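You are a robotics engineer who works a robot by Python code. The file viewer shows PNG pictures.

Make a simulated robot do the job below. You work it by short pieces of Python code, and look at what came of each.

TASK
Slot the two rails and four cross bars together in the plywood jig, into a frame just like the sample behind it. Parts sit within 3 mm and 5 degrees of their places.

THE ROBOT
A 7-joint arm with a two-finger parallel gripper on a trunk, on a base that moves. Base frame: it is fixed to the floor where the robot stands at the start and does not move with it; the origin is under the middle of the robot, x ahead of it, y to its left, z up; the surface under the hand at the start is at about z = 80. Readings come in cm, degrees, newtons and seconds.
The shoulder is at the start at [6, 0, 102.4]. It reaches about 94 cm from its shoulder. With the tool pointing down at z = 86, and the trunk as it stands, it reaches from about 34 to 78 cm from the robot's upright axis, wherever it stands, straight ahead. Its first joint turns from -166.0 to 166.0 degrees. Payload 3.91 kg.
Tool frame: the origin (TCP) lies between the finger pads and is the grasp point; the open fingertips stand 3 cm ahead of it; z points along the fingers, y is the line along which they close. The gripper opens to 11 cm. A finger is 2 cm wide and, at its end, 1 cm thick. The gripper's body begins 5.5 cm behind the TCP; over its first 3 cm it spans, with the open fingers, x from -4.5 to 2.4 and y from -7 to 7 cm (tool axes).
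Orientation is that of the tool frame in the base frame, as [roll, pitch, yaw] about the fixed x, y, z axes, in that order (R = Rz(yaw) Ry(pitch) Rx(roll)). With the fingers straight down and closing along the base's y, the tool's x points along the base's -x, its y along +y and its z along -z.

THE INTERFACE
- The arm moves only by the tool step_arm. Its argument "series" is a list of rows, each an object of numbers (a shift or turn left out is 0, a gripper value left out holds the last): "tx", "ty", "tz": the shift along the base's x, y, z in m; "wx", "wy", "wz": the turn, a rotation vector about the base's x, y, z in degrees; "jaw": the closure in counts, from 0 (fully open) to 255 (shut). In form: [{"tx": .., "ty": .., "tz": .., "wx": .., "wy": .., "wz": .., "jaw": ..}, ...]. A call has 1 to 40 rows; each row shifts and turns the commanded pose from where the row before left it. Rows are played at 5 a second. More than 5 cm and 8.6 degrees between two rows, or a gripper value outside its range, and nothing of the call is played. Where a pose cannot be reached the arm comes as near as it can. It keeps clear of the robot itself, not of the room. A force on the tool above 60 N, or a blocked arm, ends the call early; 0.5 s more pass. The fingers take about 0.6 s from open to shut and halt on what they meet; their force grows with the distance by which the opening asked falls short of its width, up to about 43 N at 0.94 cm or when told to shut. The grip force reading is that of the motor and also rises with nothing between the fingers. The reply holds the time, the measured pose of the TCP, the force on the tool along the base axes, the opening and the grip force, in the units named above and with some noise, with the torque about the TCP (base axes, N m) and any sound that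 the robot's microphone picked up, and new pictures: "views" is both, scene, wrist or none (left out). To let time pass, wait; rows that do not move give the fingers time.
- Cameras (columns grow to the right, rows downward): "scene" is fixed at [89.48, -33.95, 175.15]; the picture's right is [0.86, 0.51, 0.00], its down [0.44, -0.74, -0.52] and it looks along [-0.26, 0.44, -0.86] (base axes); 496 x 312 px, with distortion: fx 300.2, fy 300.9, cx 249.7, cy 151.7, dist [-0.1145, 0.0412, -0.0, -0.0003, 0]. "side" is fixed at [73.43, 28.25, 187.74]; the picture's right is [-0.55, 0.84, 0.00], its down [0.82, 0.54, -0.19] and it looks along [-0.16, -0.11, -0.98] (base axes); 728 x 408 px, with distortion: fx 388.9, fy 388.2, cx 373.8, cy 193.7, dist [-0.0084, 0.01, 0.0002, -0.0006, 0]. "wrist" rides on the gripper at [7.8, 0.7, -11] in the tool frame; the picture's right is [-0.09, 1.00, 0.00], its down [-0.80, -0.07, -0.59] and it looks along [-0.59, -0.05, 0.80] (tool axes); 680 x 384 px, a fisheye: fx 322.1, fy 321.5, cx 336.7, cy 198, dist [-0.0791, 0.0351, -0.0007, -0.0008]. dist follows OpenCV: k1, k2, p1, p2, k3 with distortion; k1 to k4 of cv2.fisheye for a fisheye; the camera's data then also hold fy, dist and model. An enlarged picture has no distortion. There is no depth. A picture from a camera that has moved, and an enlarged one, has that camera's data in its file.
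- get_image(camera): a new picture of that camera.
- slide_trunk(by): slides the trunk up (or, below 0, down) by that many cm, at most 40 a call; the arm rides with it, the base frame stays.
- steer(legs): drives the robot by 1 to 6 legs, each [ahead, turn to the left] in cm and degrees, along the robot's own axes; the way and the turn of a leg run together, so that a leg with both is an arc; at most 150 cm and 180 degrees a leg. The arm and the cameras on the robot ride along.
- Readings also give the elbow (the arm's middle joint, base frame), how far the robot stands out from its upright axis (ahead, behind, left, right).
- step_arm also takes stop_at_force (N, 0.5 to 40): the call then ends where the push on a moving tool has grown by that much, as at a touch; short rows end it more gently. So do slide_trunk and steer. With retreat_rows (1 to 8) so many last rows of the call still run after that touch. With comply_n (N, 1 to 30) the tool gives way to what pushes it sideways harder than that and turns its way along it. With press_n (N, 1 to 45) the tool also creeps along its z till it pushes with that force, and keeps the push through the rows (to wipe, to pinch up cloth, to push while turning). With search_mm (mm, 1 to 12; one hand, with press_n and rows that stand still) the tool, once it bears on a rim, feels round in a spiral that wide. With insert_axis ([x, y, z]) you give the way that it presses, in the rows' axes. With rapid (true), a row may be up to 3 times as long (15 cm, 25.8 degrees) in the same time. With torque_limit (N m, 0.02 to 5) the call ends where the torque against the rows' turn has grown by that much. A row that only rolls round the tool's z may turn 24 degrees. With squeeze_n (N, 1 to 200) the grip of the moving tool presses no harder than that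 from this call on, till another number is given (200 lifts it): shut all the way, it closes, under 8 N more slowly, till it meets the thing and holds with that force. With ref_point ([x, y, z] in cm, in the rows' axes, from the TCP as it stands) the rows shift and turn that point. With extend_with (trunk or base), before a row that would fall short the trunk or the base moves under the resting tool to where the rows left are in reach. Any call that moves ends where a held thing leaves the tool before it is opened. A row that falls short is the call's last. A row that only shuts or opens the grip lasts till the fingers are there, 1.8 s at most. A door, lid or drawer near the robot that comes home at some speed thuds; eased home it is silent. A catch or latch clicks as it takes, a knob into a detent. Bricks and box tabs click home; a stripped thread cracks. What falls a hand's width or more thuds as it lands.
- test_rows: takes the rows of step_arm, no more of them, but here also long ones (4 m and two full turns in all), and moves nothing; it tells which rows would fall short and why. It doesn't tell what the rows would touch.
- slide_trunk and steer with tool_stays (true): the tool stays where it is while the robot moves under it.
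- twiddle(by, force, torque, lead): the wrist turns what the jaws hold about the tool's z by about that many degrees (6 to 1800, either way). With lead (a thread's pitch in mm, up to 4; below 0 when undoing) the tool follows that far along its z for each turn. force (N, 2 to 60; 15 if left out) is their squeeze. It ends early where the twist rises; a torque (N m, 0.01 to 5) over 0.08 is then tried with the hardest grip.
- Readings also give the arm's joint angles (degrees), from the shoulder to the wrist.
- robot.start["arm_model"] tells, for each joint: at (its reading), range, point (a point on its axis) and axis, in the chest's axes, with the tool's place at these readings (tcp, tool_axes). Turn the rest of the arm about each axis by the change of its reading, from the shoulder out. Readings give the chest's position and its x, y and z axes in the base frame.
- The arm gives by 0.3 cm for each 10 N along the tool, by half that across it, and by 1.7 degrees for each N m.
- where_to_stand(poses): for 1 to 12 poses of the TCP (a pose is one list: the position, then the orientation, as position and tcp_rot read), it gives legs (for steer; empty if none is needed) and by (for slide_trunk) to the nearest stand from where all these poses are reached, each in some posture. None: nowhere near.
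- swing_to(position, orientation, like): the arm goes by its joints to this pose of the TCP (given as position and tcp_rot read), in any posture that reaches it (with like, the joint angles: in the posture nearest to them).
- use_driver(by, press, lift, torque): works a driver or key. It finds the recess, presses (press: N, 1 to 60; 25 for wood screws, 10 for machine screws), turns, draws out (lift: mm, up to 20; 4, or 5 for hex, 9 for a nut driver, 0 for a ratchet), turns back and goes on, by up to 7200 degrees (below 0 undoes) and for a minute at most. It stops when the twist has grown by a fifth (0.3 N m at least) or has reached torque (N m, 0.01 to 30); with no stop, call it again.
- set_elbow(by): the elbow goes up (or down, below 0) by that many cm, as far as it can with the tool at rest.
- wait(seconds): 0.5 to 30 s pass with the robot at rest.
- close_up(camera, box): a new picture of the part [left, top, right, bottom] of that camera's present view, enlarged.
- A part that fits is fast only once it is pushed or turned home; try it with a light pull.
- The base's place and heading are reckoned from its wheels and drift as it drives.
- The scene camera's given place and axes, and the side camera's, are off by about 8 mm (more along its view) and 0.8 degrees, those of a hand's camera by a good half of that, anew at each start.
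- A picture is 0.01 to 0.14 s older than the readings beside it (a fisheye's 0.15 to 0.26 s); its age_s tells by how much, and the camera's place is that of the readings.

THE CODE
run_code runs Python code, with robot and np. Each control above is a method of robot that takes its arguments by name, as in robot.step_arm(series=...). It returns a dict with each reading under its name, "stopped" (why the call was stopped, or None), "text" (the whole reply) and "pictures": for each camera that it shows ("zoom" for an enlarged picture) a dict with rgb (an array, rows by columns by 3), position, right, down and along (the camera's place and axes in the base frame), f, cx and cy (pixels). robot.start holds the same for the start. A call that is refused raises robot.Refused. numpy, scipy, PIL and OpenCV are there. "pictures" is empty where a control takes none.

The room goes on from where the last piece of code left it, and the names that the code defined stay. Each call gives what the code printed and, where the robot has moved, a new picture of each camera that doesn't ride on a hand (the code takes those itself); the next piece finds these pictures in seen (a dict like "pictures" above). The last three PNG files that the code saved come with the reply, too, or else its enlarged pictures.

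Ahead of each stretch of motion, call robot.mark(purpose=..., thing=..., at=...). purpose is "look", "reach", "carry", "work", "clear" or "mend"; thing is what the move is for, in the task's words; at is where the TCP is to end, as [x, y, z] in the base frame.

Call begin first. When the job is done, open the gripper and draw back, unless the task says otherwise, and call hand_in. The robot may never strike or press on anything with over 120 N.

Request:
begin()

```text
The code runs in /workdir/runs/start0.
time_s: 0.0
position: [40.5, 7.67, 112.84]
tcp_rot: [180.0, 0.0, 180.0]
contact_force: [0.0, 0.0, 0.0]
moment: [0.01, 0.03, 0.03]
gripper_width: 10.98
grip_force: 0.0
joint angles: [-5.5, -4.5, 6.6, 112.4, 0.5, 72.1, 11.9]
elbow: [6.79, 0.4, 140.82]
trunk travel left (down, up): [-46.9, 14.1]
robot x, y, heading: [0.35, 0.28, 0.2]
stands out: [45.1, 25.0, 25.8, 25.8]
chest position: [-0.01, 0.04, 102.31]
chest axes: [[1.0, 0.0, 0.0], [0.0, 1.0, -0.0001], [0.0, 0.0001, 1.0]]
at 0 s; pictures: scene, side
```

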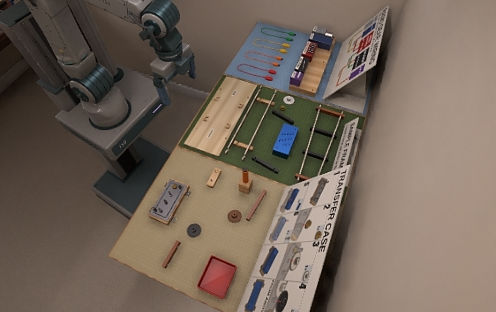

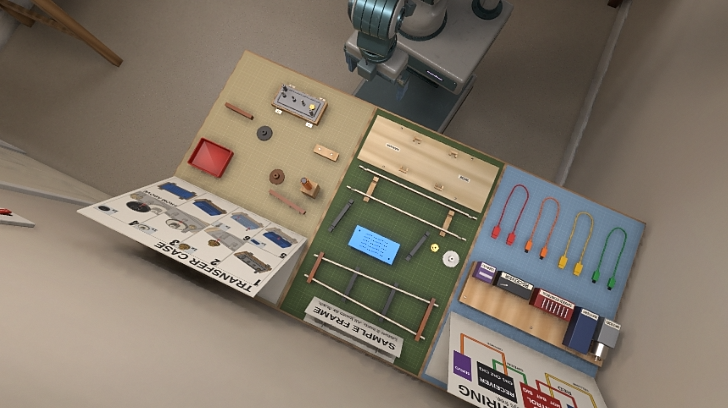

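```python
from PIL import Image
import json
print(robot.start.keys())
print(robot.start['text'])
print(robot.start['arm_model'])
def save(p,name): Image.fromarray(p['rgb']).save(name)
r=robot.close_up(camera='side',box=[280,90,520,390])
p=r['pictures']['zoom']; print({k:v for k,v in p.items() if k!='rgb'},p['rgb'].shape); save(p,'a.png')
r=robot.close_up(camera='scene',box=[175,65,370,195])
p=r['pictures']['zoom']; print({k:v for k,v in p.items() if k!='rgb'},p['rgb'].shape); save(p,'b.png')
r=robot.get_image(camera='wrist')
p=r['pictures']['wrist']; print({k:v for k,v in p.items() if k!='rgb'},p['rgb'].shape); save(p,'c.png')
```

```text
dict_keys(['stopped', 'text', 'time_s', 'position', 'tcp_rot', 'contact_force', 'moment', 'gripper_width', 'grip_force', 'joint angles', 'elbow', 'trunk travel left (down, up)', 'robot x, y, heading', 'stands out', 'chest position', 'chest axes', 'pictures', 'arm_model'])
time_s: 0.0
position: [40.5, 7.67, 112.84]
tcp_rot: [180.0, 0.0, 180.0]
contact_force: [0.0, 0.0, 0.0]
moment: [0.01, 0.03, 0.03]
gripper_width: 10.98
grip_force: 0.0
joint angles: [-5.5, -4.5, 6.6, 112.4, 0.5, 72.1, 11.9]
elbow: [6.79, 0.4, 140.82]
trunk travel left (down, up): [-46.9, 14.1]
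robot x, y, heading: [0.35, 0.28, 0.2]
stands out: [45.1, 25.0, 25.8, 25.8]
chest position: [-0.01, 0.04, 102.31]
chest axes: [[1.0, 0.0, 0.0], [0.0, 1.0, -0.0001], [0.0, 0.0001, 1.0]]
{'at': [-5.48, -4.46, 6.59, 112.35, 0.54, 72.07, 11.89], 'range': [[-164.0, 164.0], [-84.0, 118.0], [-147.0, 147.0], [2.0, 147.0], [-164.0, 164.0], [-115.0, 115.0], [-172.0, 172.0]], 'point': [[6.0, -0.01, -15.99], [6.0, -0.01, 0.01], [5.12, -0.1, 11.37], [6.74, 0.49, 38.18], [18.3, 2.96, 38.33], [40.46, 7.63, 31.01], [40.46, 7.63, 24.01]], 'axis': [[0.0, 0.0001, -1.0], [-0.0956, 0.9954, 0.0001], [-0.0774, -0.0075, 0.997], [-0.2089, 0.9779, -0.0088], [0.9311, 0.1961, -0.3077], [-0.2061, 0.9785, 0.0001], [0.0001, 0.0001, -1.0]], 'slides': [False, False, False, False, False, False, False], 'tcp': [40.46, 7.63, 10.51], 'tool_axes': [[-1.0, 0.0, -0.0001], [0.0, 1.0, 0.0001], [0.0001, 0.0001, -1.0]]}
{'position': array([ 73.43,  28.25, 187.74]), 'right': array([-0.5457,  0.838 ,  0.    ]), 'down': array([ 0.8223,  0.5355, -0.1925]), 'along': array([-0.1613, -0.1051, -0.9813]), 'f': 527.7, 'cx': 328.1, 'cy': 141.2, 'age_s': 0.04} (409, 728, 3)
{'position': array([ 89.48, -33.95, 175.15]), 'right': array([0.8593, 0.5115, 0.    ]), 'down': array([ 0.4376, -0.7352, -0.5177]), 'along': array([-0.2648,  0.4449, -0.8556]), 'f': 703.1, 'cx': 192.0, 'cy': 208.1, 'age_s': 0.04} (312, 496, 3)
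{'position': array([ 32.76,   8.35, 123.72]), 'right': array([ 8.88e-02,  9.96e-01, -1.00e-04]), 'down': array([ 0.8005, -0.0713,  0.5951]), 'along': array([ 0.5927, -0.0529, -0.8037]), 'f': 322.1, 'cx': 336.7, 'cy': 198.0, 'fy': 321.5, 'dist': array([-0.0791,  0.0351, -0.0007, -0.0008]), 'model': 'fisheye', 'age_s': 0.167} (384, 680, 3)
at 0 s; pictures: a.png, b.png, c.png
```

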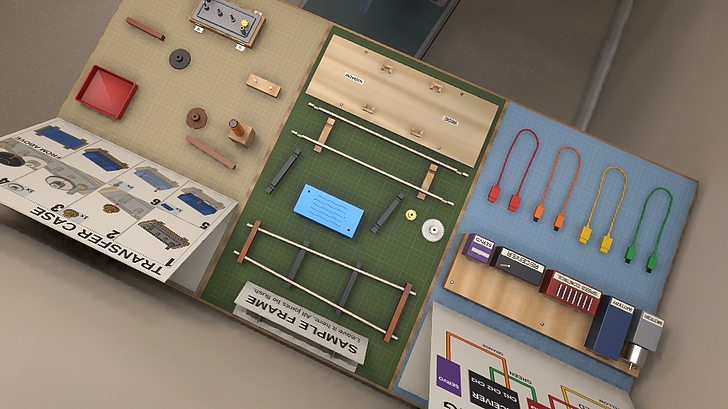

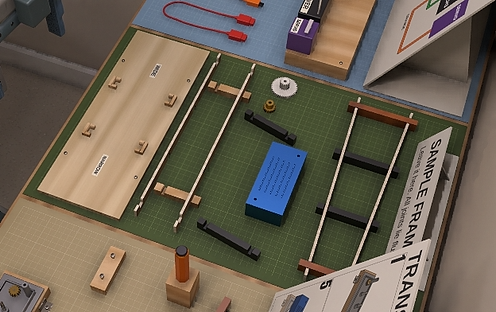

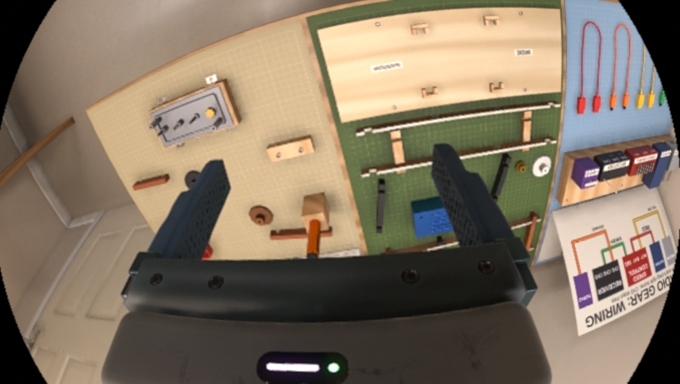

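```python
Z={}
def zoom(cam,box,name):
    r=robot.close_up(camera=cam,box=box)
    p=r['pictures']['zoom']; Z[name]=p; save(p,name+'.png')
    print(name,{k:v for k,v in p.items() if k!='rgb'},p['rgb'].shape)
    return p
zoom('side',[295,245,455,345],'s_sample')
zoom('side',[350,110,510,210],'s_jig')
zoom('side',[325,160,485,265],'s_rails')
```

```text
s_sample {'position': array([ 73.43,  28.25, 187.74]), 'right': array([-0.5457,  0.838 ,  0.    ]), 'down': array([ 0.8223,  0.5355, -0.1925]), 'along': array([-0.1613, -0.1051, -0.9813]), 'f': 1584.5, 'cx': 358.7, 'cy': -209.6, 'age_s': 0.04} (409, 728, 3)
s_jig {'position': array([ 73.43,  28.25, 187.74]), 'right': array([-0.5457,  0.838 ,  0.    ]), 'down': array([ 0.8223,  0.5355, -0.1925]), 'along': array([-0.1613, -0.1051, -0.9813]), 'f': 1583.2, 'cx': 134.5, 'cy': 341.9, 'age_s': 0.04} (409, 728, 3)
s_rails {'position': array([ 73.43,  28.25, 187.74]), 'right': array([-0.5457,  0.838 ,  0.    ]), 'down': array([ 0.8223,  0.5355, -0.1925]), 'along': array([-0.1613, -0.1051, -0.9813]), 'f': 1509.2, 'cx': 242.6, 'cy': 131.0, 'age_s': 0.04} (409, 728, 3)
at 0 s; pictures: s_sample.png, s_jig.png, s_rails.png
```

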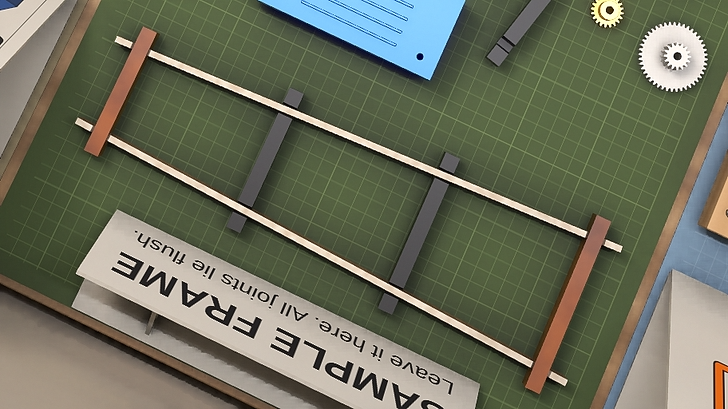

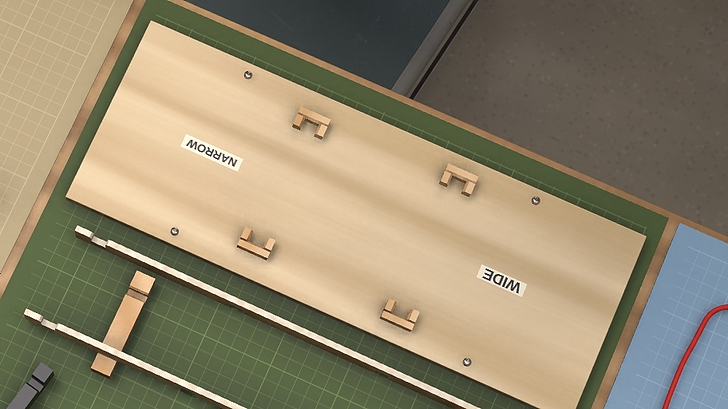

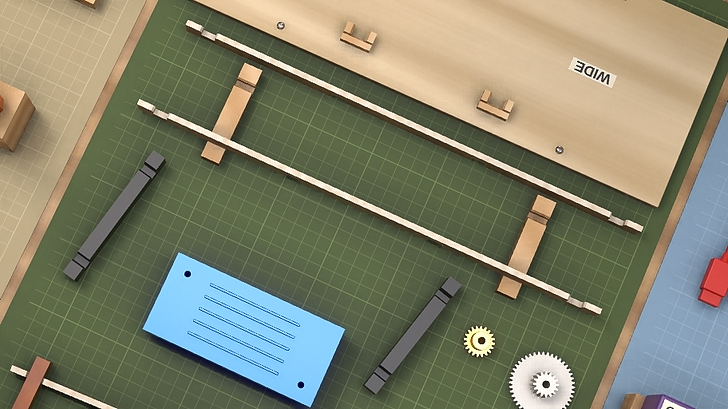

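```python
zoom('scene',[215,115,300,170],'c_rail1')
zoom('scene',[240,80,325,135],'c_rail2')
zoom('scene',[280,100,370,185],'c_sample')
```

```text
c_rail1 {'position': array([ 89.48, -33.95, 175.15]), 'right': array([0.8593, 0.5115, 0.    ]), 'down': array([ 0.4376, -0.7352, -0.5177]), 'along': array([-0.2648,  0.4449, -0.8556]), 'f': 1698.8, 'cx': 203.4, 'cy': 208.0, 'age_s': 0.04} (312, 496, 3)
c_rail2 {'position': array([ 89.48, -33.95, 175.15]), 'right': array([0.8593, 0.5115, 0.    ]), 'down': array([ 0.4376, -0.7352, -0.5177]), 'along': array([-0.2648,  0.4449, -0.8556]), 'f': 1674.6, 'cx': 62.1, 'cy': 404.6, 'age_s': 0.04} (312, 496, 3)
c_sample {'position': array([ 89.48, -33.95, 175.15]), 'right': array([0.8593, 0.5115, 0.    ]), 'down': array([ 0.4376, -0.7352, -0.5177]), 'along': array([-0.2648,  0.4449, -0.8556]), 'f': 1081.4, 'cx': -28.2, 'cy': 189.6, 'age_s': 0.04} (312, 496, 3)
at 0 s; pictures: c_rail1.png, c_rail2.png, c_sample.png
```

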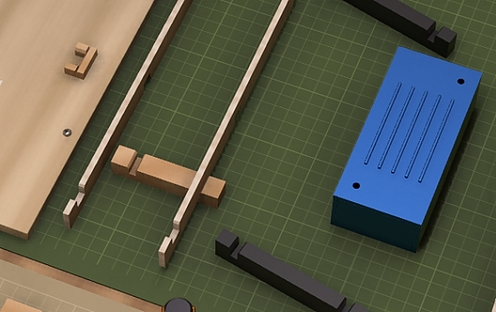

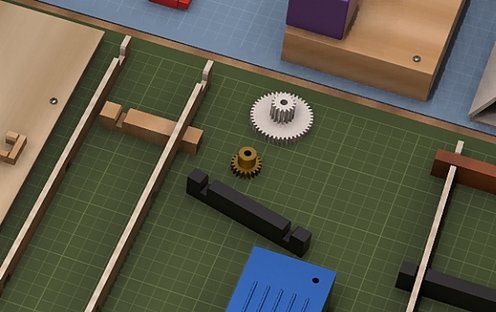

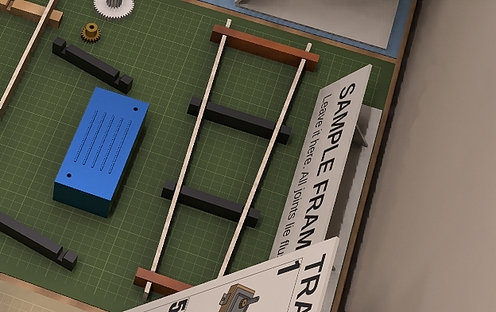

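```python
zoom('side',[205,80,326,148],'s_br1')
zoom('side',[240,160,361,228],'s_br2')
zoom('scene',[150,180,280,280],'c_br')
```

```text
s_br1 {'position': array([ 73.43,  28.25, 187.74]), 'right': array([-0.5457,  0.838 ,  0.    ]), 'down': array([ 0.8223,  0.5355, -0.1925]), 'along': array([-0.1613, -0.1051, -0.9813]), 'f': 2329.5, 'cx': 1013.0, 'cy': 683.1, 'age_s': 0.04} (409, 728, 3)
s_br2 {'position': array([ 73.43,  28.25, 187.74]), 'right': array([-0.5457,  0.838 ,  0.    ]), 'down': array([ 0.8223,  0.5355, -0.1925]), 'along': array([-0.1613, -0.1051, -0.9813]), 'f': 2332.4, 'cx': 803.7, 'cy': 202.5, 'age_s': 0.04} (409, 728, 3)
c_br {'position': array([ 89.48, -33.95, 175.15]), 'right': array([0.8593, 0.5115, 0.    ]), 'down': array([ 0.4376, -0.7352, -0.5177]), 'along': array([-0.2648,  0.4449, -0.8556]), 'f': 901.0, 'cx': 355.8, 'cy': -85.2, 'age_s': 0.04} (312, 496, 3)
at 0 s; pictures: s_br1.png, s_br2.png, c_br.png
```

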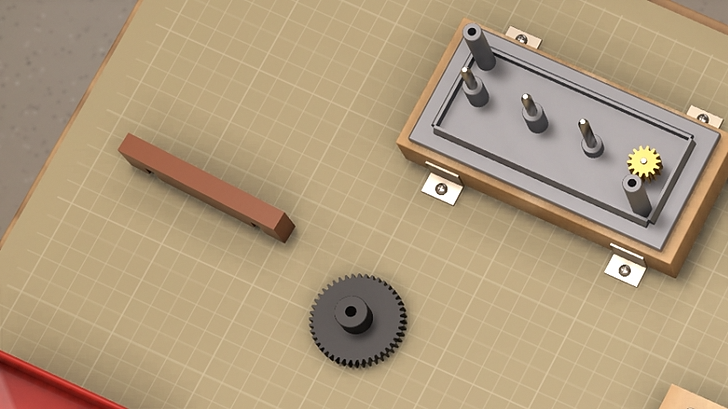

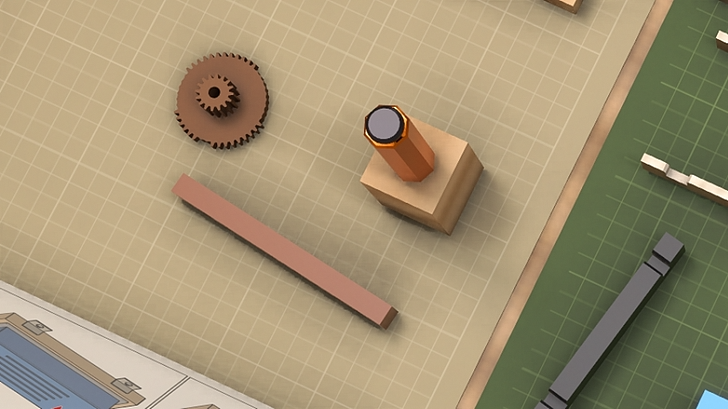

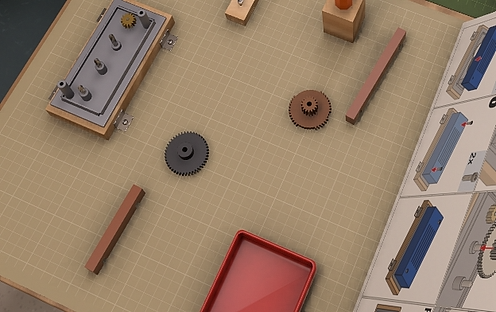

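```python
import cv2, pickle
from scipy.spatial.transform import Rotation as Rot
def camR(p): 
    M=np.array([p['right'],p['down'],p['along']]).T
    u,s,vt=np.linalg.svd(M); return u@vt
def mosaic(cam,box,F):
    tw,th=(121,68) if cam=='side' else (82,52)
    xs=np.arange(box[0],box[2]-tw*0.15,tw*0.85); ys=np.arange(box[1],box[3]-th*0.15,th*0.85)
    W,H=(728,408) if cam=='side' else (496,312)
    tiles=[]
    for y in ys:
        for x in xs:
            x=min(x,W-tw); y=min(y,H-th)
            tiles.append(robot.close_up(camera=cam,box=[int(x),int(y),int(x)+tw,int(y)+th])['pictures']['zoom'])
    lo=np.min([[-t['cx']/t['f'],-t['cy']/t['f']] for t in tiles],0)
    hi=np.max([[(t['rgb'].shape[1]-t['cx'])/t['f'],(t['rgb'].shape[0]-t['cy'])/t['f']] for t in tiles],0)
    cx,cy=np.round(-lo*F); w,h=np.ceil((hi-lo)*F).astype(int)
    acc=np.zeros((h,w,3),np.float32); wt=np.zeros((h,w),np.float32)
    for t in tiles:
        s=F/t['f']; A=np.array([[s,0,cx-s*t['cx']],[0,s,cy-s*t['cy']]])
        hh,ww=t['rgb'].shape[:2]
        m=np.minimum.outer(np.minimum(np.arange(hh),np.arange(hh)[::-1]),np.minimum(np.arange(ww),np.arange(ww)[::-1])).astype(np.float32)
        m=np.clip(m-2,0,40)
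        mw=cv2.warpAffine(m,A,(w,h)); acc+=cv2.warpAffine(t['rgb'].astype(np.float32),A,(w,h),flags=cv2.INTER_CUBIC)*mw[...,None]; wt+=mw
    rgb=np.clip(acc/np.maximum(wt,1e-6)[...,None],0,255).astype(np.uint8)
    p={k:tiles[0][k] for k in('position','right','down','along')}; p.update(rgb=rgb,f=F,cx=cx,cy=cy)
    return p
MS=mosaic('side',[170,40,660,390],2330.)
MC=mosaic('scene',[100,15,400,312],1800.)
print(MS['rgb'].shape,MS['cx'],MS['cy'],MC['rgb'].shape,MC['cx'],MC['cy'])
pickle.dump((MS,MC),open('mos0.pkl','wb'))
def proj(p,P):
    P=np.asarray(P,float); R=p.get('R',None); 
    if R is None: R=camR(p)
    c=(P-p['position'])@R
    if p.get('model')=='fisheye':
        r=np.hypot(c[...,0],c[...,1]); th=np.arctan2(r,c[...,2]); k=p['dist']
        td=th*(1+k[0]*th**2+k[1]*th**4+k[2]*th**6+k[3]*th**8); s=td/np.maximum(r,1e-9)
        return np.stack([p['f']*c[...,0]*s+p['cx'],p['fy']*c[...,1]*s+p['cy']],-1)
    return np.stack([p['f']*c[...,0]/c[...,2]+p['cx'],p['f']*c[...,1]/c[...,2]+p['cy']],-1)
def ray(p,uv):
    uv=np.asarray(uv,float); R=p.get('R',None)
    if R is None: R=camR(p)
    x=(uv[...,0]-p['cx'])/p['f']; y=(uv[...,1]-p['cy'])/p.get('fy',p['f'])
    if p.get('model')=='fisheye':
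        td=np.hypot(x,y); th=td.copy(); k=p['dist']
        for i in range(20): th=td/(1+k[0]*th**2+k[1]*th**4+k[2]*th**6+k[3]*th**8)
        s=np.sin(th)/np.maximum(td,1e-9); d=np.stack([x*s,y*s,np.cos(th)],-1)
    else: d=np.stack([x,y,np.ones_like(x)],-1)
    d=d@R.T
    return d/np.linalg.norm(d,axis=-1,keepdims=True)
def onz(p,uv,z):
    d=ray(p,uv); return p['position']+d*((z-p['position'][2])/d[...,2])[...,None]
def ortho(p,x0,x1,y0,y1,z,s=20,grid=5):
    # picture: right=+y, down=+x (as seen by the wrist camera)
    Y,X=np.meshgrid(y0+np.arange(int((y1-y0)*s))/s,x0+np.arange(int((x1-x0)*s))/s)
    uv=proj(p,np.stack([X,Y,np.full_like(X,z)],-1)).astype(np.float32)
    im=cv2.remap(p['rgb'],uv[...,0],uv[...,1],cv2.INTER_CUBIC)
    if grid:
        for x in np.arange(np.ceil(x0/grid)*grid,x1,grid):
            v=int(round((x-x0)*s)); cv2.line(im,(0,v),(8,v),(255,255,0),1); cv2.putText(im,'%g'%x,(10,v+4),0,0.4,(255,255,0),1)
        for y in np.arange(np.ceil(y0/grid)*grid,y1,grid):
            u=int(round((y-y0)*s)); cv2.line(im,(u,0),(u,8),(255,255,0),1); cv2.putText(im,'%g'%y,(u-8,20),0,0.4,(255,255,0),1)
    return im
def sv(im,n): Image.fromarray(im).save(n)
sv(ortho(MS,25,100,-40,85,80,12),'o1.png'); sv(ortho(MC,25,100,-40,85,80,12),'o2.png')
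```

```text
(2149, 3197, 3) 1224.0 925.0 (1907, 2325, 3) 961.0 875.0
at 0 s; pictures: o1.png, o2.png
```

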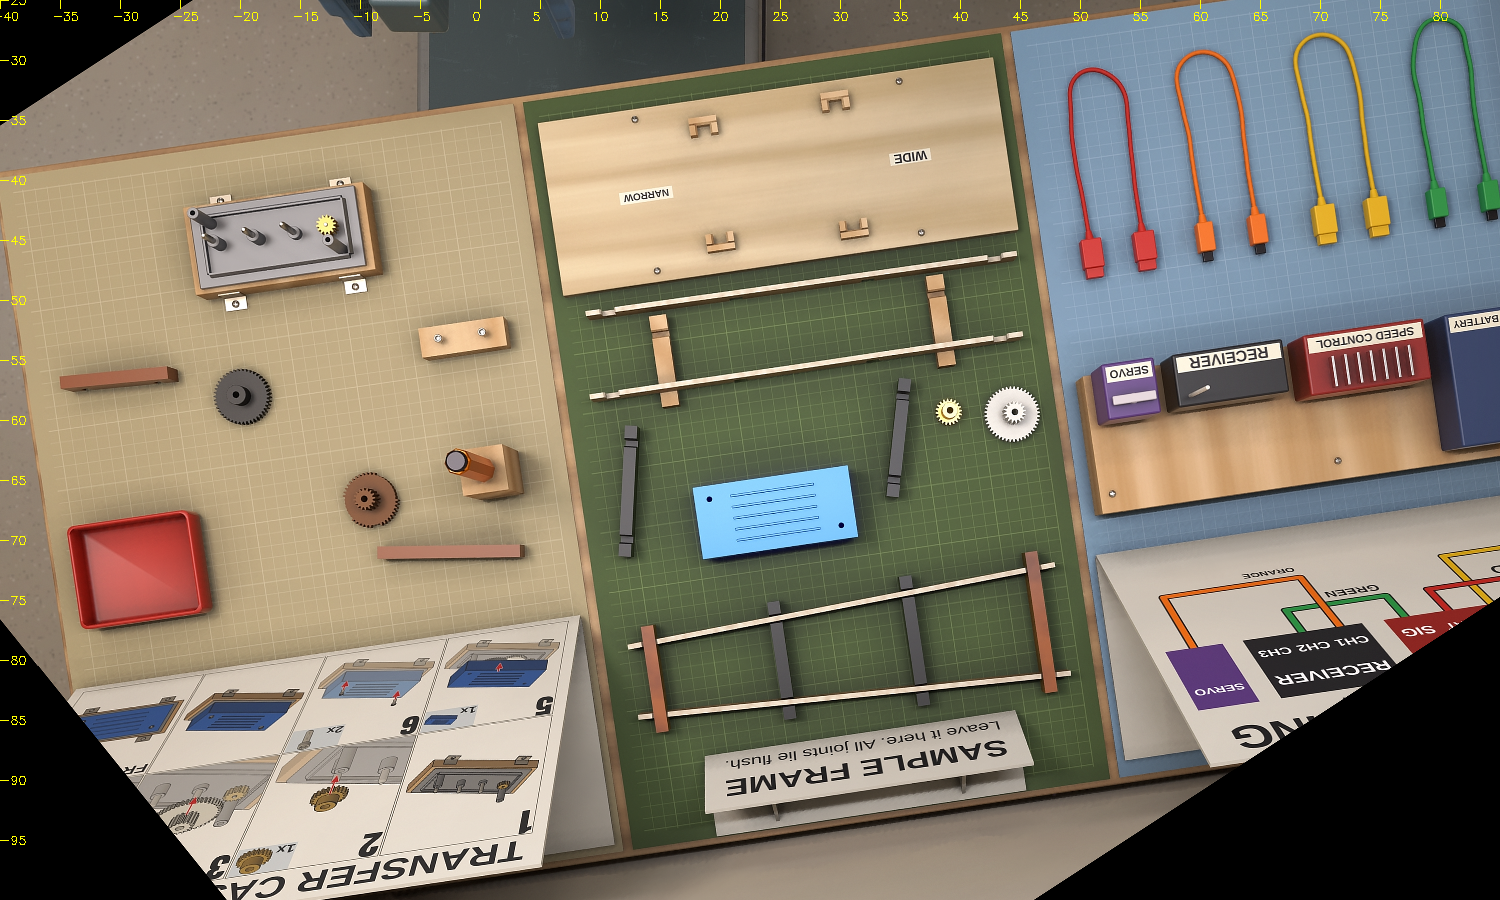

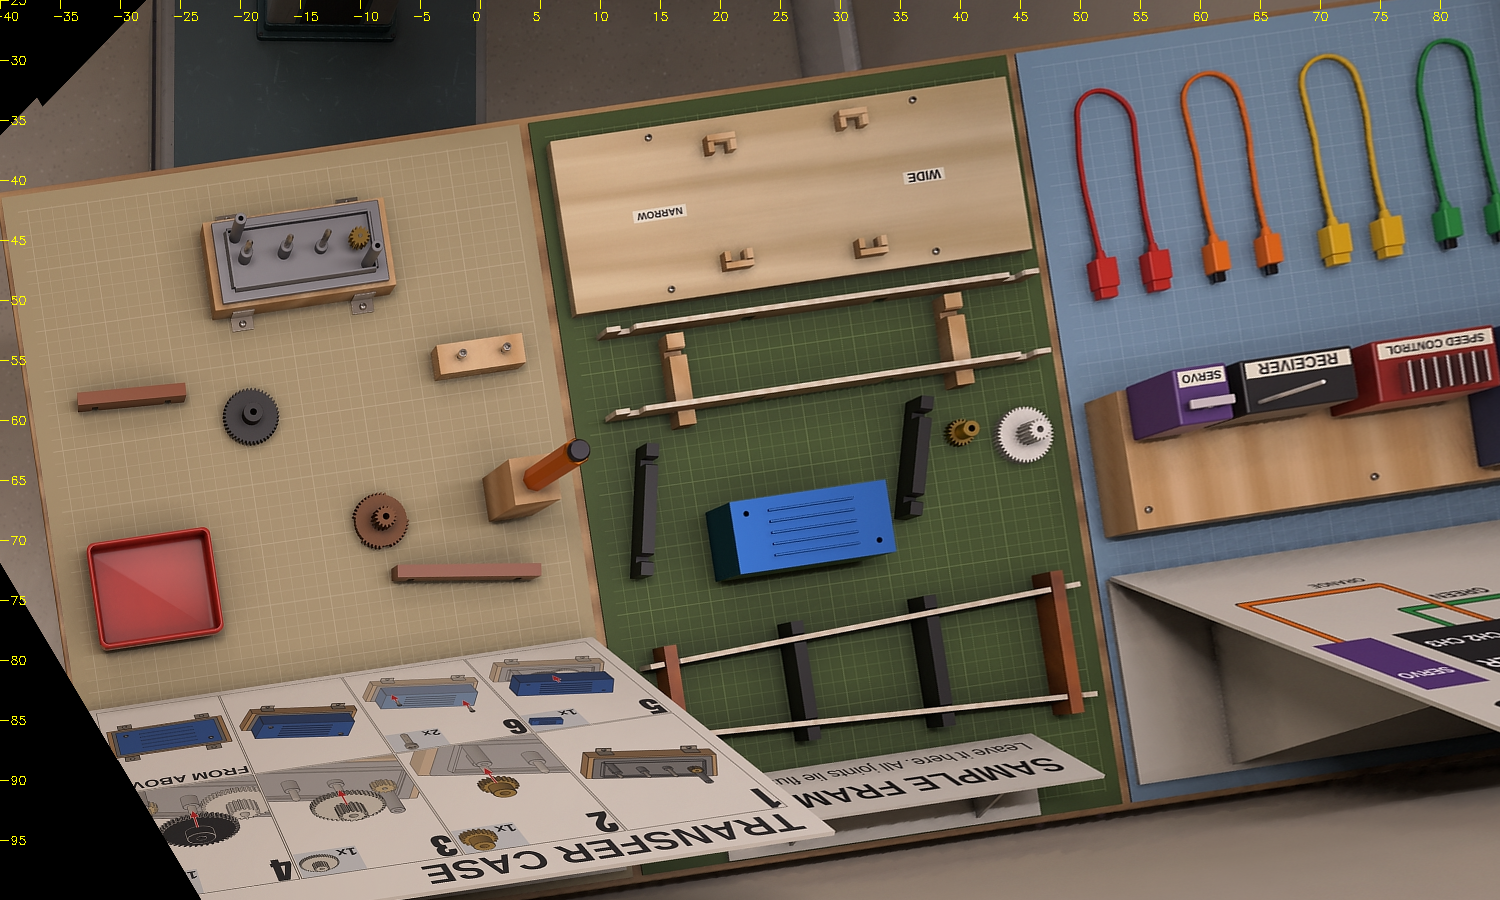

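```python
sv(ortho(MS,68,90,10,52,81.8,36),'o1.png'); sv(ortho(MS,43,73,6,48,81.8,36),'o2.png'); sv(ortho(MC,45,75,6,48,81.8,36),'o3.png')
```

```text
at 0 s; pictures: o1.png, o2.png, o3.png
```

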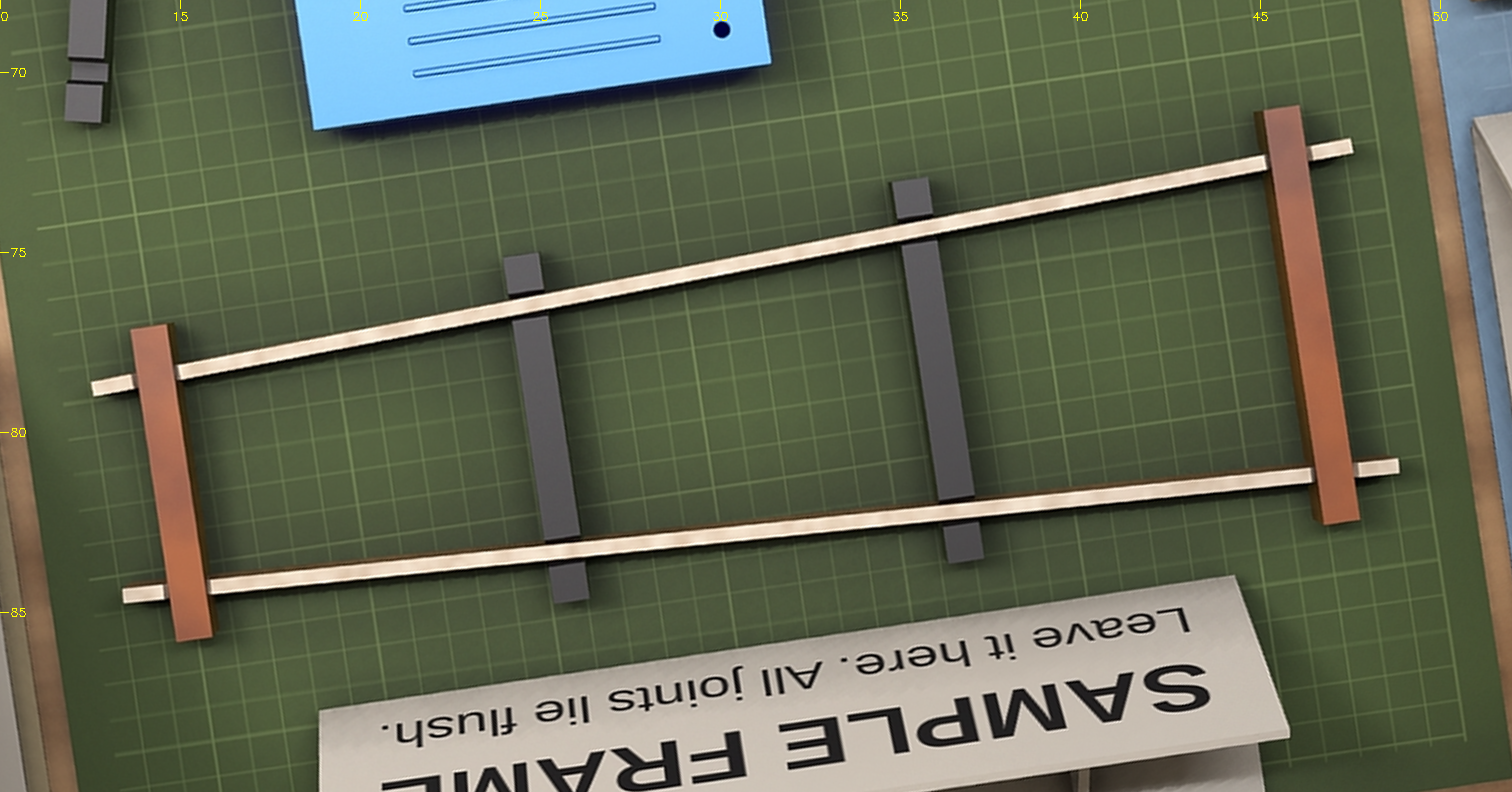

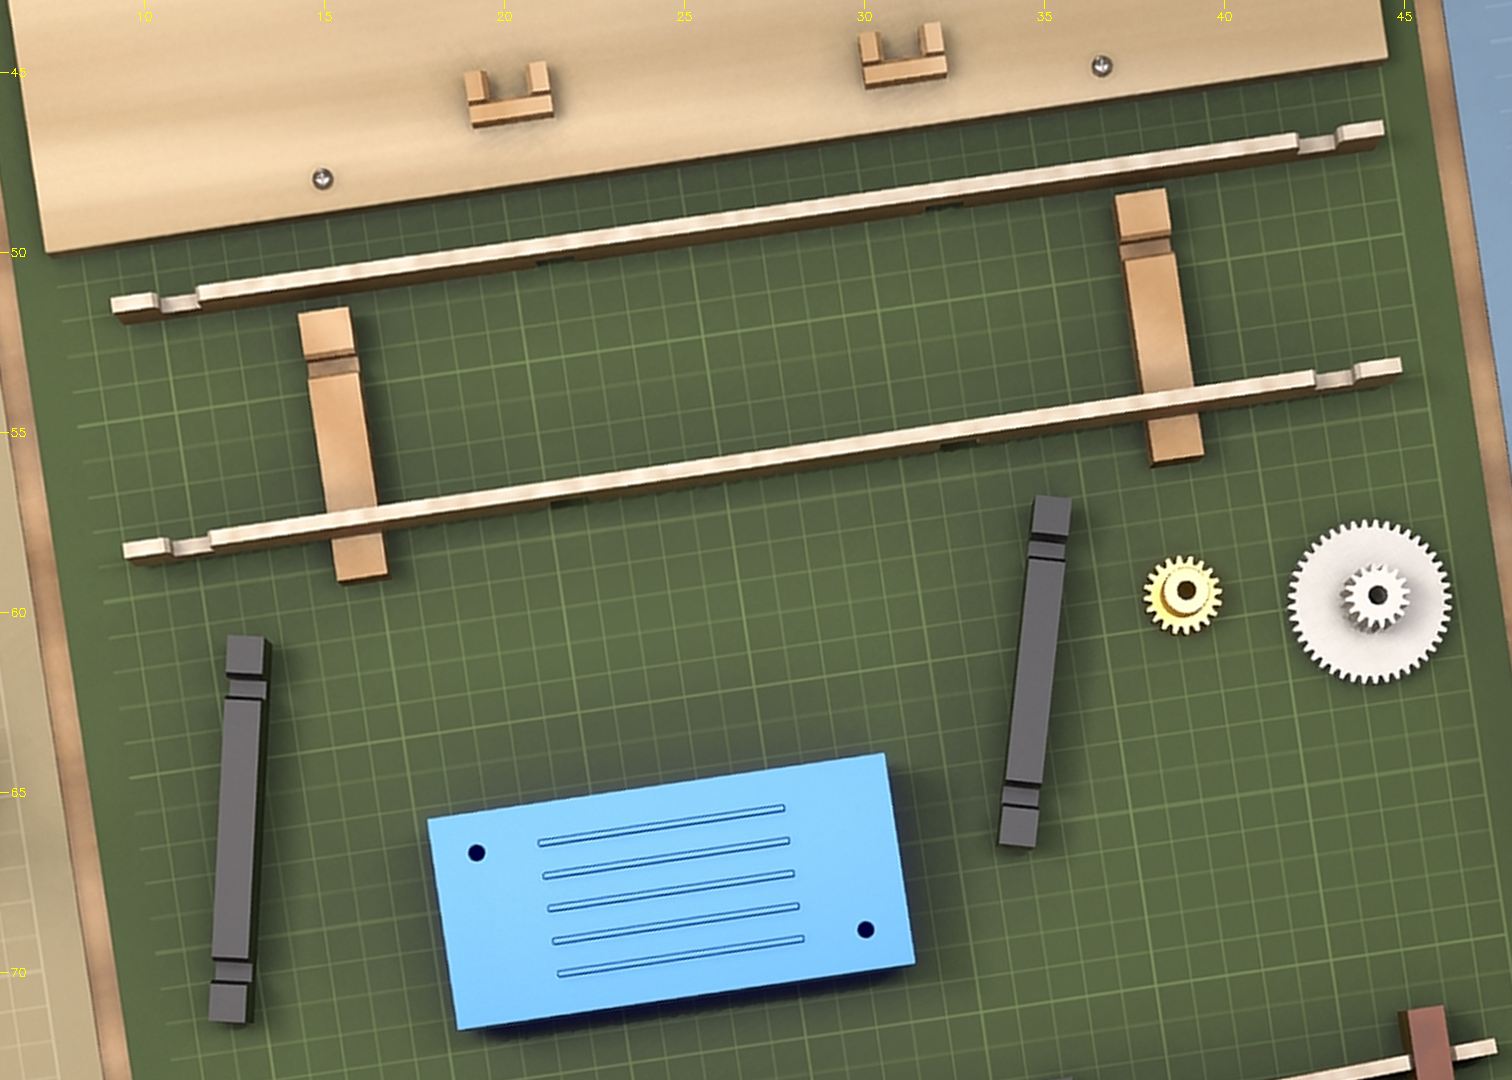

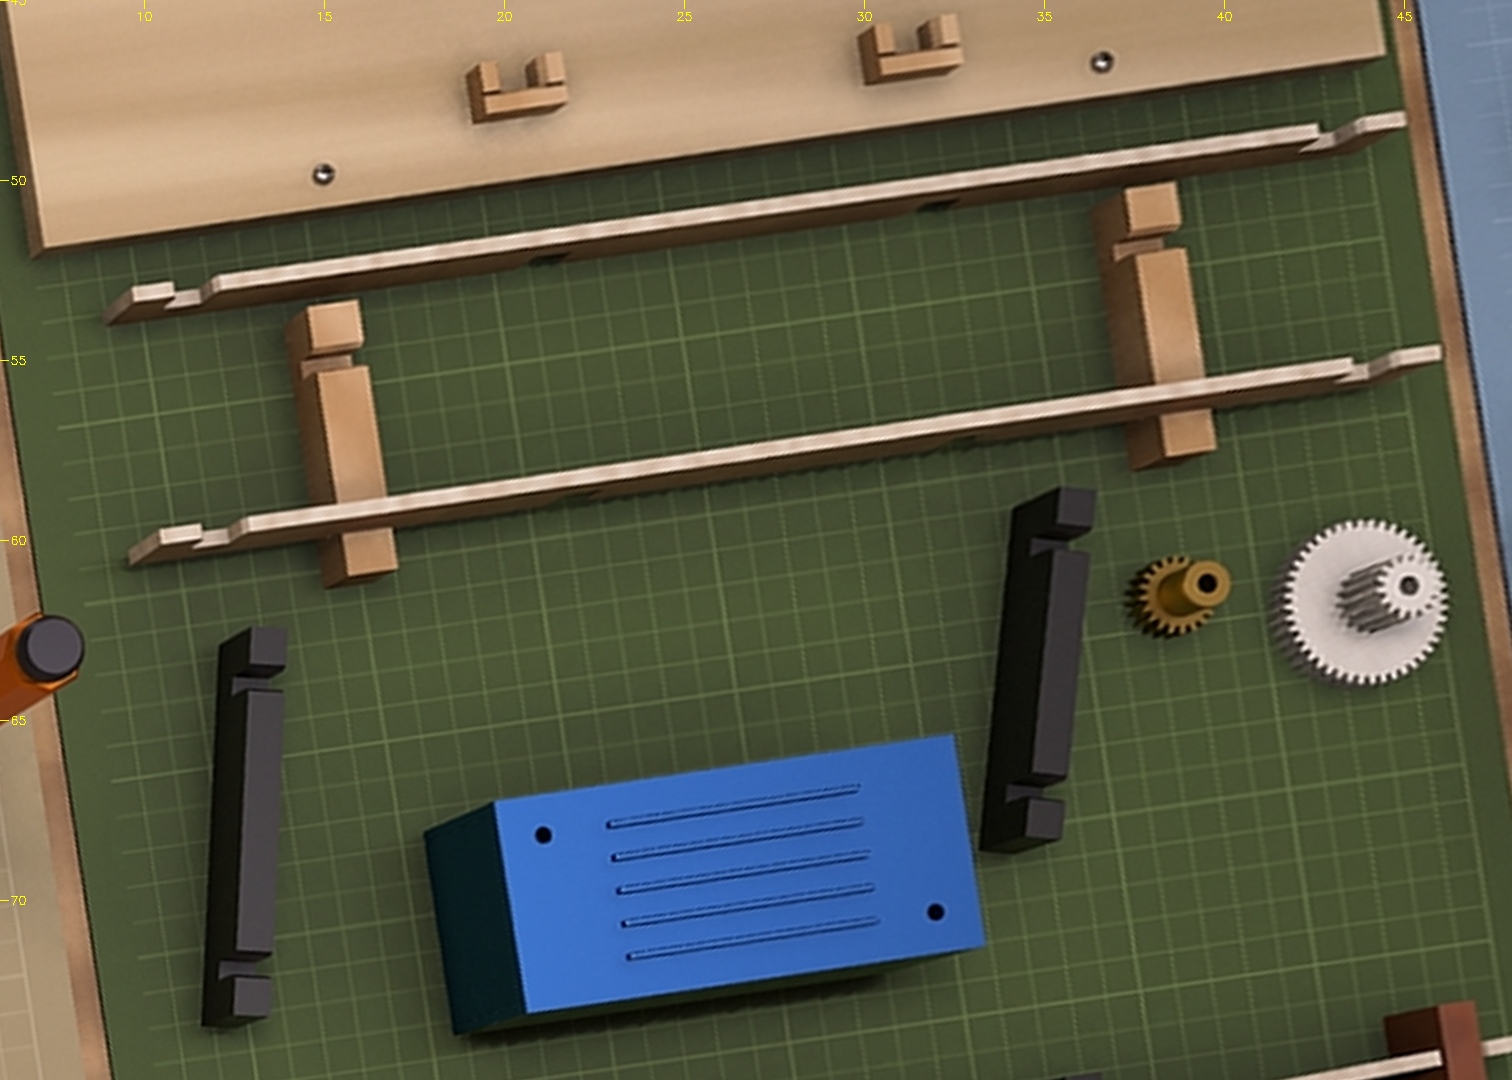

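```python
zoom('wrist',[370,0,540,110],'w1')
zoom('wrist',[400,120,520,190],'w2')
zoom('side',[330,20,451,100],'s_grip')
```

```text
w1 {'position': array([ 32.76,   8.35, 123.72]), 'right': array([ 8.88e-02,  9.96e-01, -1.00e-04]), 'down': array([ 0.8005, -0.0713,  0.5951]), 'along': array([ 0.5927, -0.0529, -0.8037]), 'f': 814.4, 'cx': -87.5, 'cy': 829.7, 'age_s': 0.167} (680, 680, 3)
w2 {'position': array([ 32.76,   8.35, 123.72]), 'right': array([ 8.88e-02,  9.96e-01, -1.00e-04]), 'down': array([ 0.8005, -0.0713,  0.5951]), 'along': array([ 0.5927, -0.0529, -0.8037]), 'f': 1421.1, 'cx': -284.0, 'cy': 563.3, 'age_s': 0.167} (680, 680, 3)
s_grip {'position': array([ 73.43,  28.25, 187.74]), 'right': array([-0.5457,  0.838 ,  0.    ]), 'down': array([ 0.8223,  0.5355, -0.1925]), 'along': array([-0.1613, -0.1051, -0.9813]), 'f': 1975.7, 'cx': 278.6, 'cy': 885.9, 'age_s': 0.04} (409, 728, 3)
at 0 s; pictures: w1.png, w2.png, s_grip.png
```

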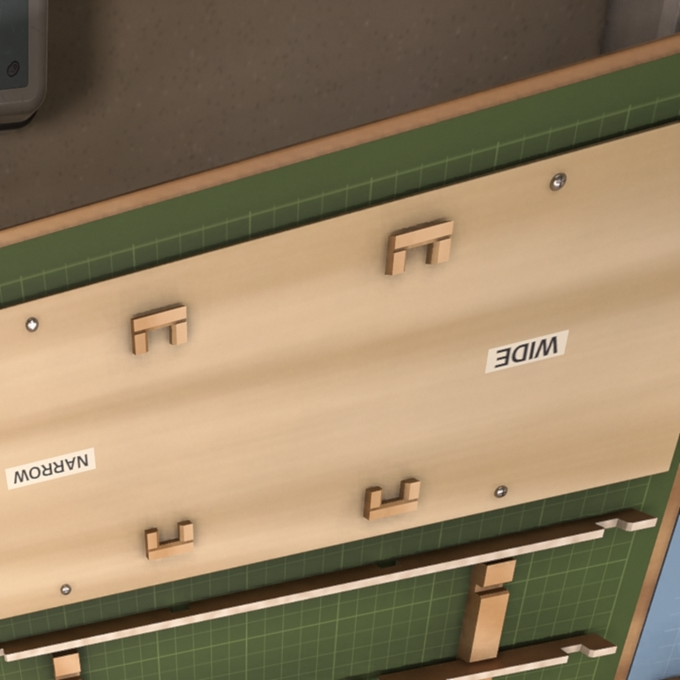

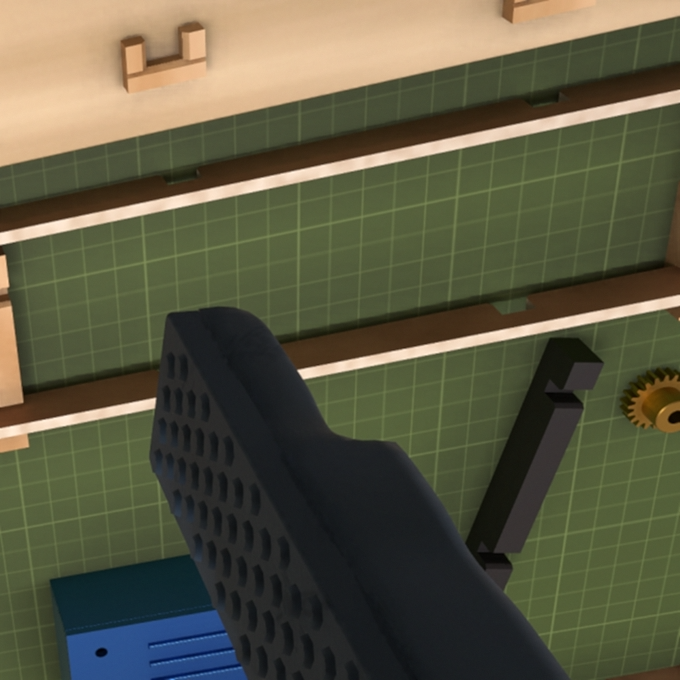

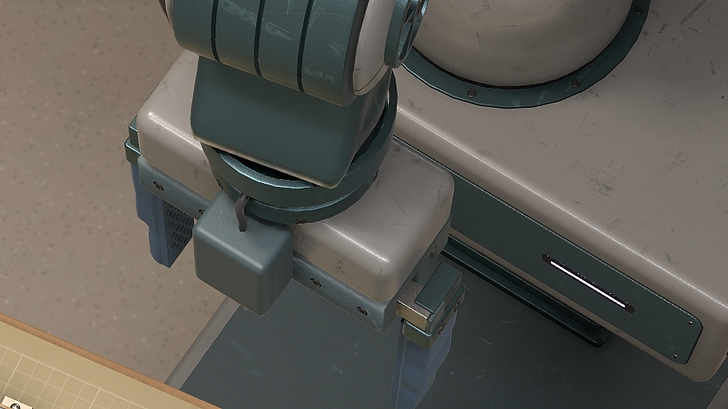

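```python
def merge(tiles,F,lim=None):
    lo=np.min([[-t['cx']/t['f'],-t['cy']/t['f']] for t in tiles],0)
    hi=np.max([[(t['rgb'].shape[1]-t['cx'])/t['f'],(t['rgb'].shape[0]-t['cy'])/t['f']] for t in tiles],0)
    if lim is not None: lo=np.maximum(lo,lim[0]); hi=np.minimum(hi,lim[1])
    cx,cy=np.round(-lo*F); w,h=np.ceil((hi-lo)*F).astype(int)
    acc=np.zeros((h,w,3),np.float32); wt=np.zeros((h,w),np.float32)
    for t in tiles:
        s=F/t['f']; A=np.array([[s,0,cx-s*t['cx']],[0,s,cy-s*t['cy']]])
        hh,ww=t['rgb'].shape[:2]
        m=np.minimum.outer(np.minimum(np.arange(hh),np.arange(hh)[::-1]),np.minimum(np.arange(ww),np.arange(ww)[::-1])).astype(np.float32)
        m=np.clip(m-2,0,40)*(t['f']/1000.)**4
        mw=cv2.warpAffine(m,A,(w,h)); acc+=cv2.warpAffine(t['rgb'].astype(np.float32),A,(w,h),flags=cv2.INTER_CUBIC)*mw[...,None]; wt+=mw
    rgb=np.clip(acc/np.maximum(wt,1e-6)[...,None],0,255).astype(np.uint8)
    p={k:np.mean([t[k] for t in tiles],0) for k in('position','right','down','along')}; p.update(rgb=rgb,f=F,cx=cx,cy=cy)
    p['spread']=np.std([t['position'] for t in tiles],0)
    return p
def wmos(box=[120,0,560,270],F=1500.,t=100):
    nx=int(np.ceil((box[2]-box[0]-t)/(t*0.9)))+1; ny=int(np.ceil((box[3]-box[1]-t)/(t*0.9)))+1
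    tiles=[]
    for y in np.linspace(box[1],box[3]-t,ny):
        for x in np.linspace(box[0],box[2]-t,nx):
            r=robot.close_up(camera='wrist',box=[int(x),int(y),int(x)+t,int(y)+t]); tiles.append(r['pictures']['zoom'])
    p=merge(tiles,F,([-1.3,-1.0],[1.3,0.6])); p['last']={k:v for k,v in r.items() if k!='pictures'}
    return p
import time
t0=time.time()
W0=wmos([100,0,590,270]); print(time.time()-t0,W0['rgb'].shape,W0['spread'],W0['position'],W0['last'])
sv(ortho(W0,25,100,-40,85,80,12),'o1.png')
sv(cv2.resize(W0['rgb'],None,fx=.4,fy=.4,interpolation=cv2.INTER_AREA),'o2.png')
```

```text
28.010986328125 (2074, 3759, 3) [0.00000000e+00 1.77635684e-15 0.00000000e+00] [ 32.76   8.35 123.72] {'stopped': None, 'text': '3.70 times; it has an f, cx and cy of its own', '3.70 times; it has an f, cx and cy of its own': ''}
at 0 s; pictures: o1.png, o2.png
```

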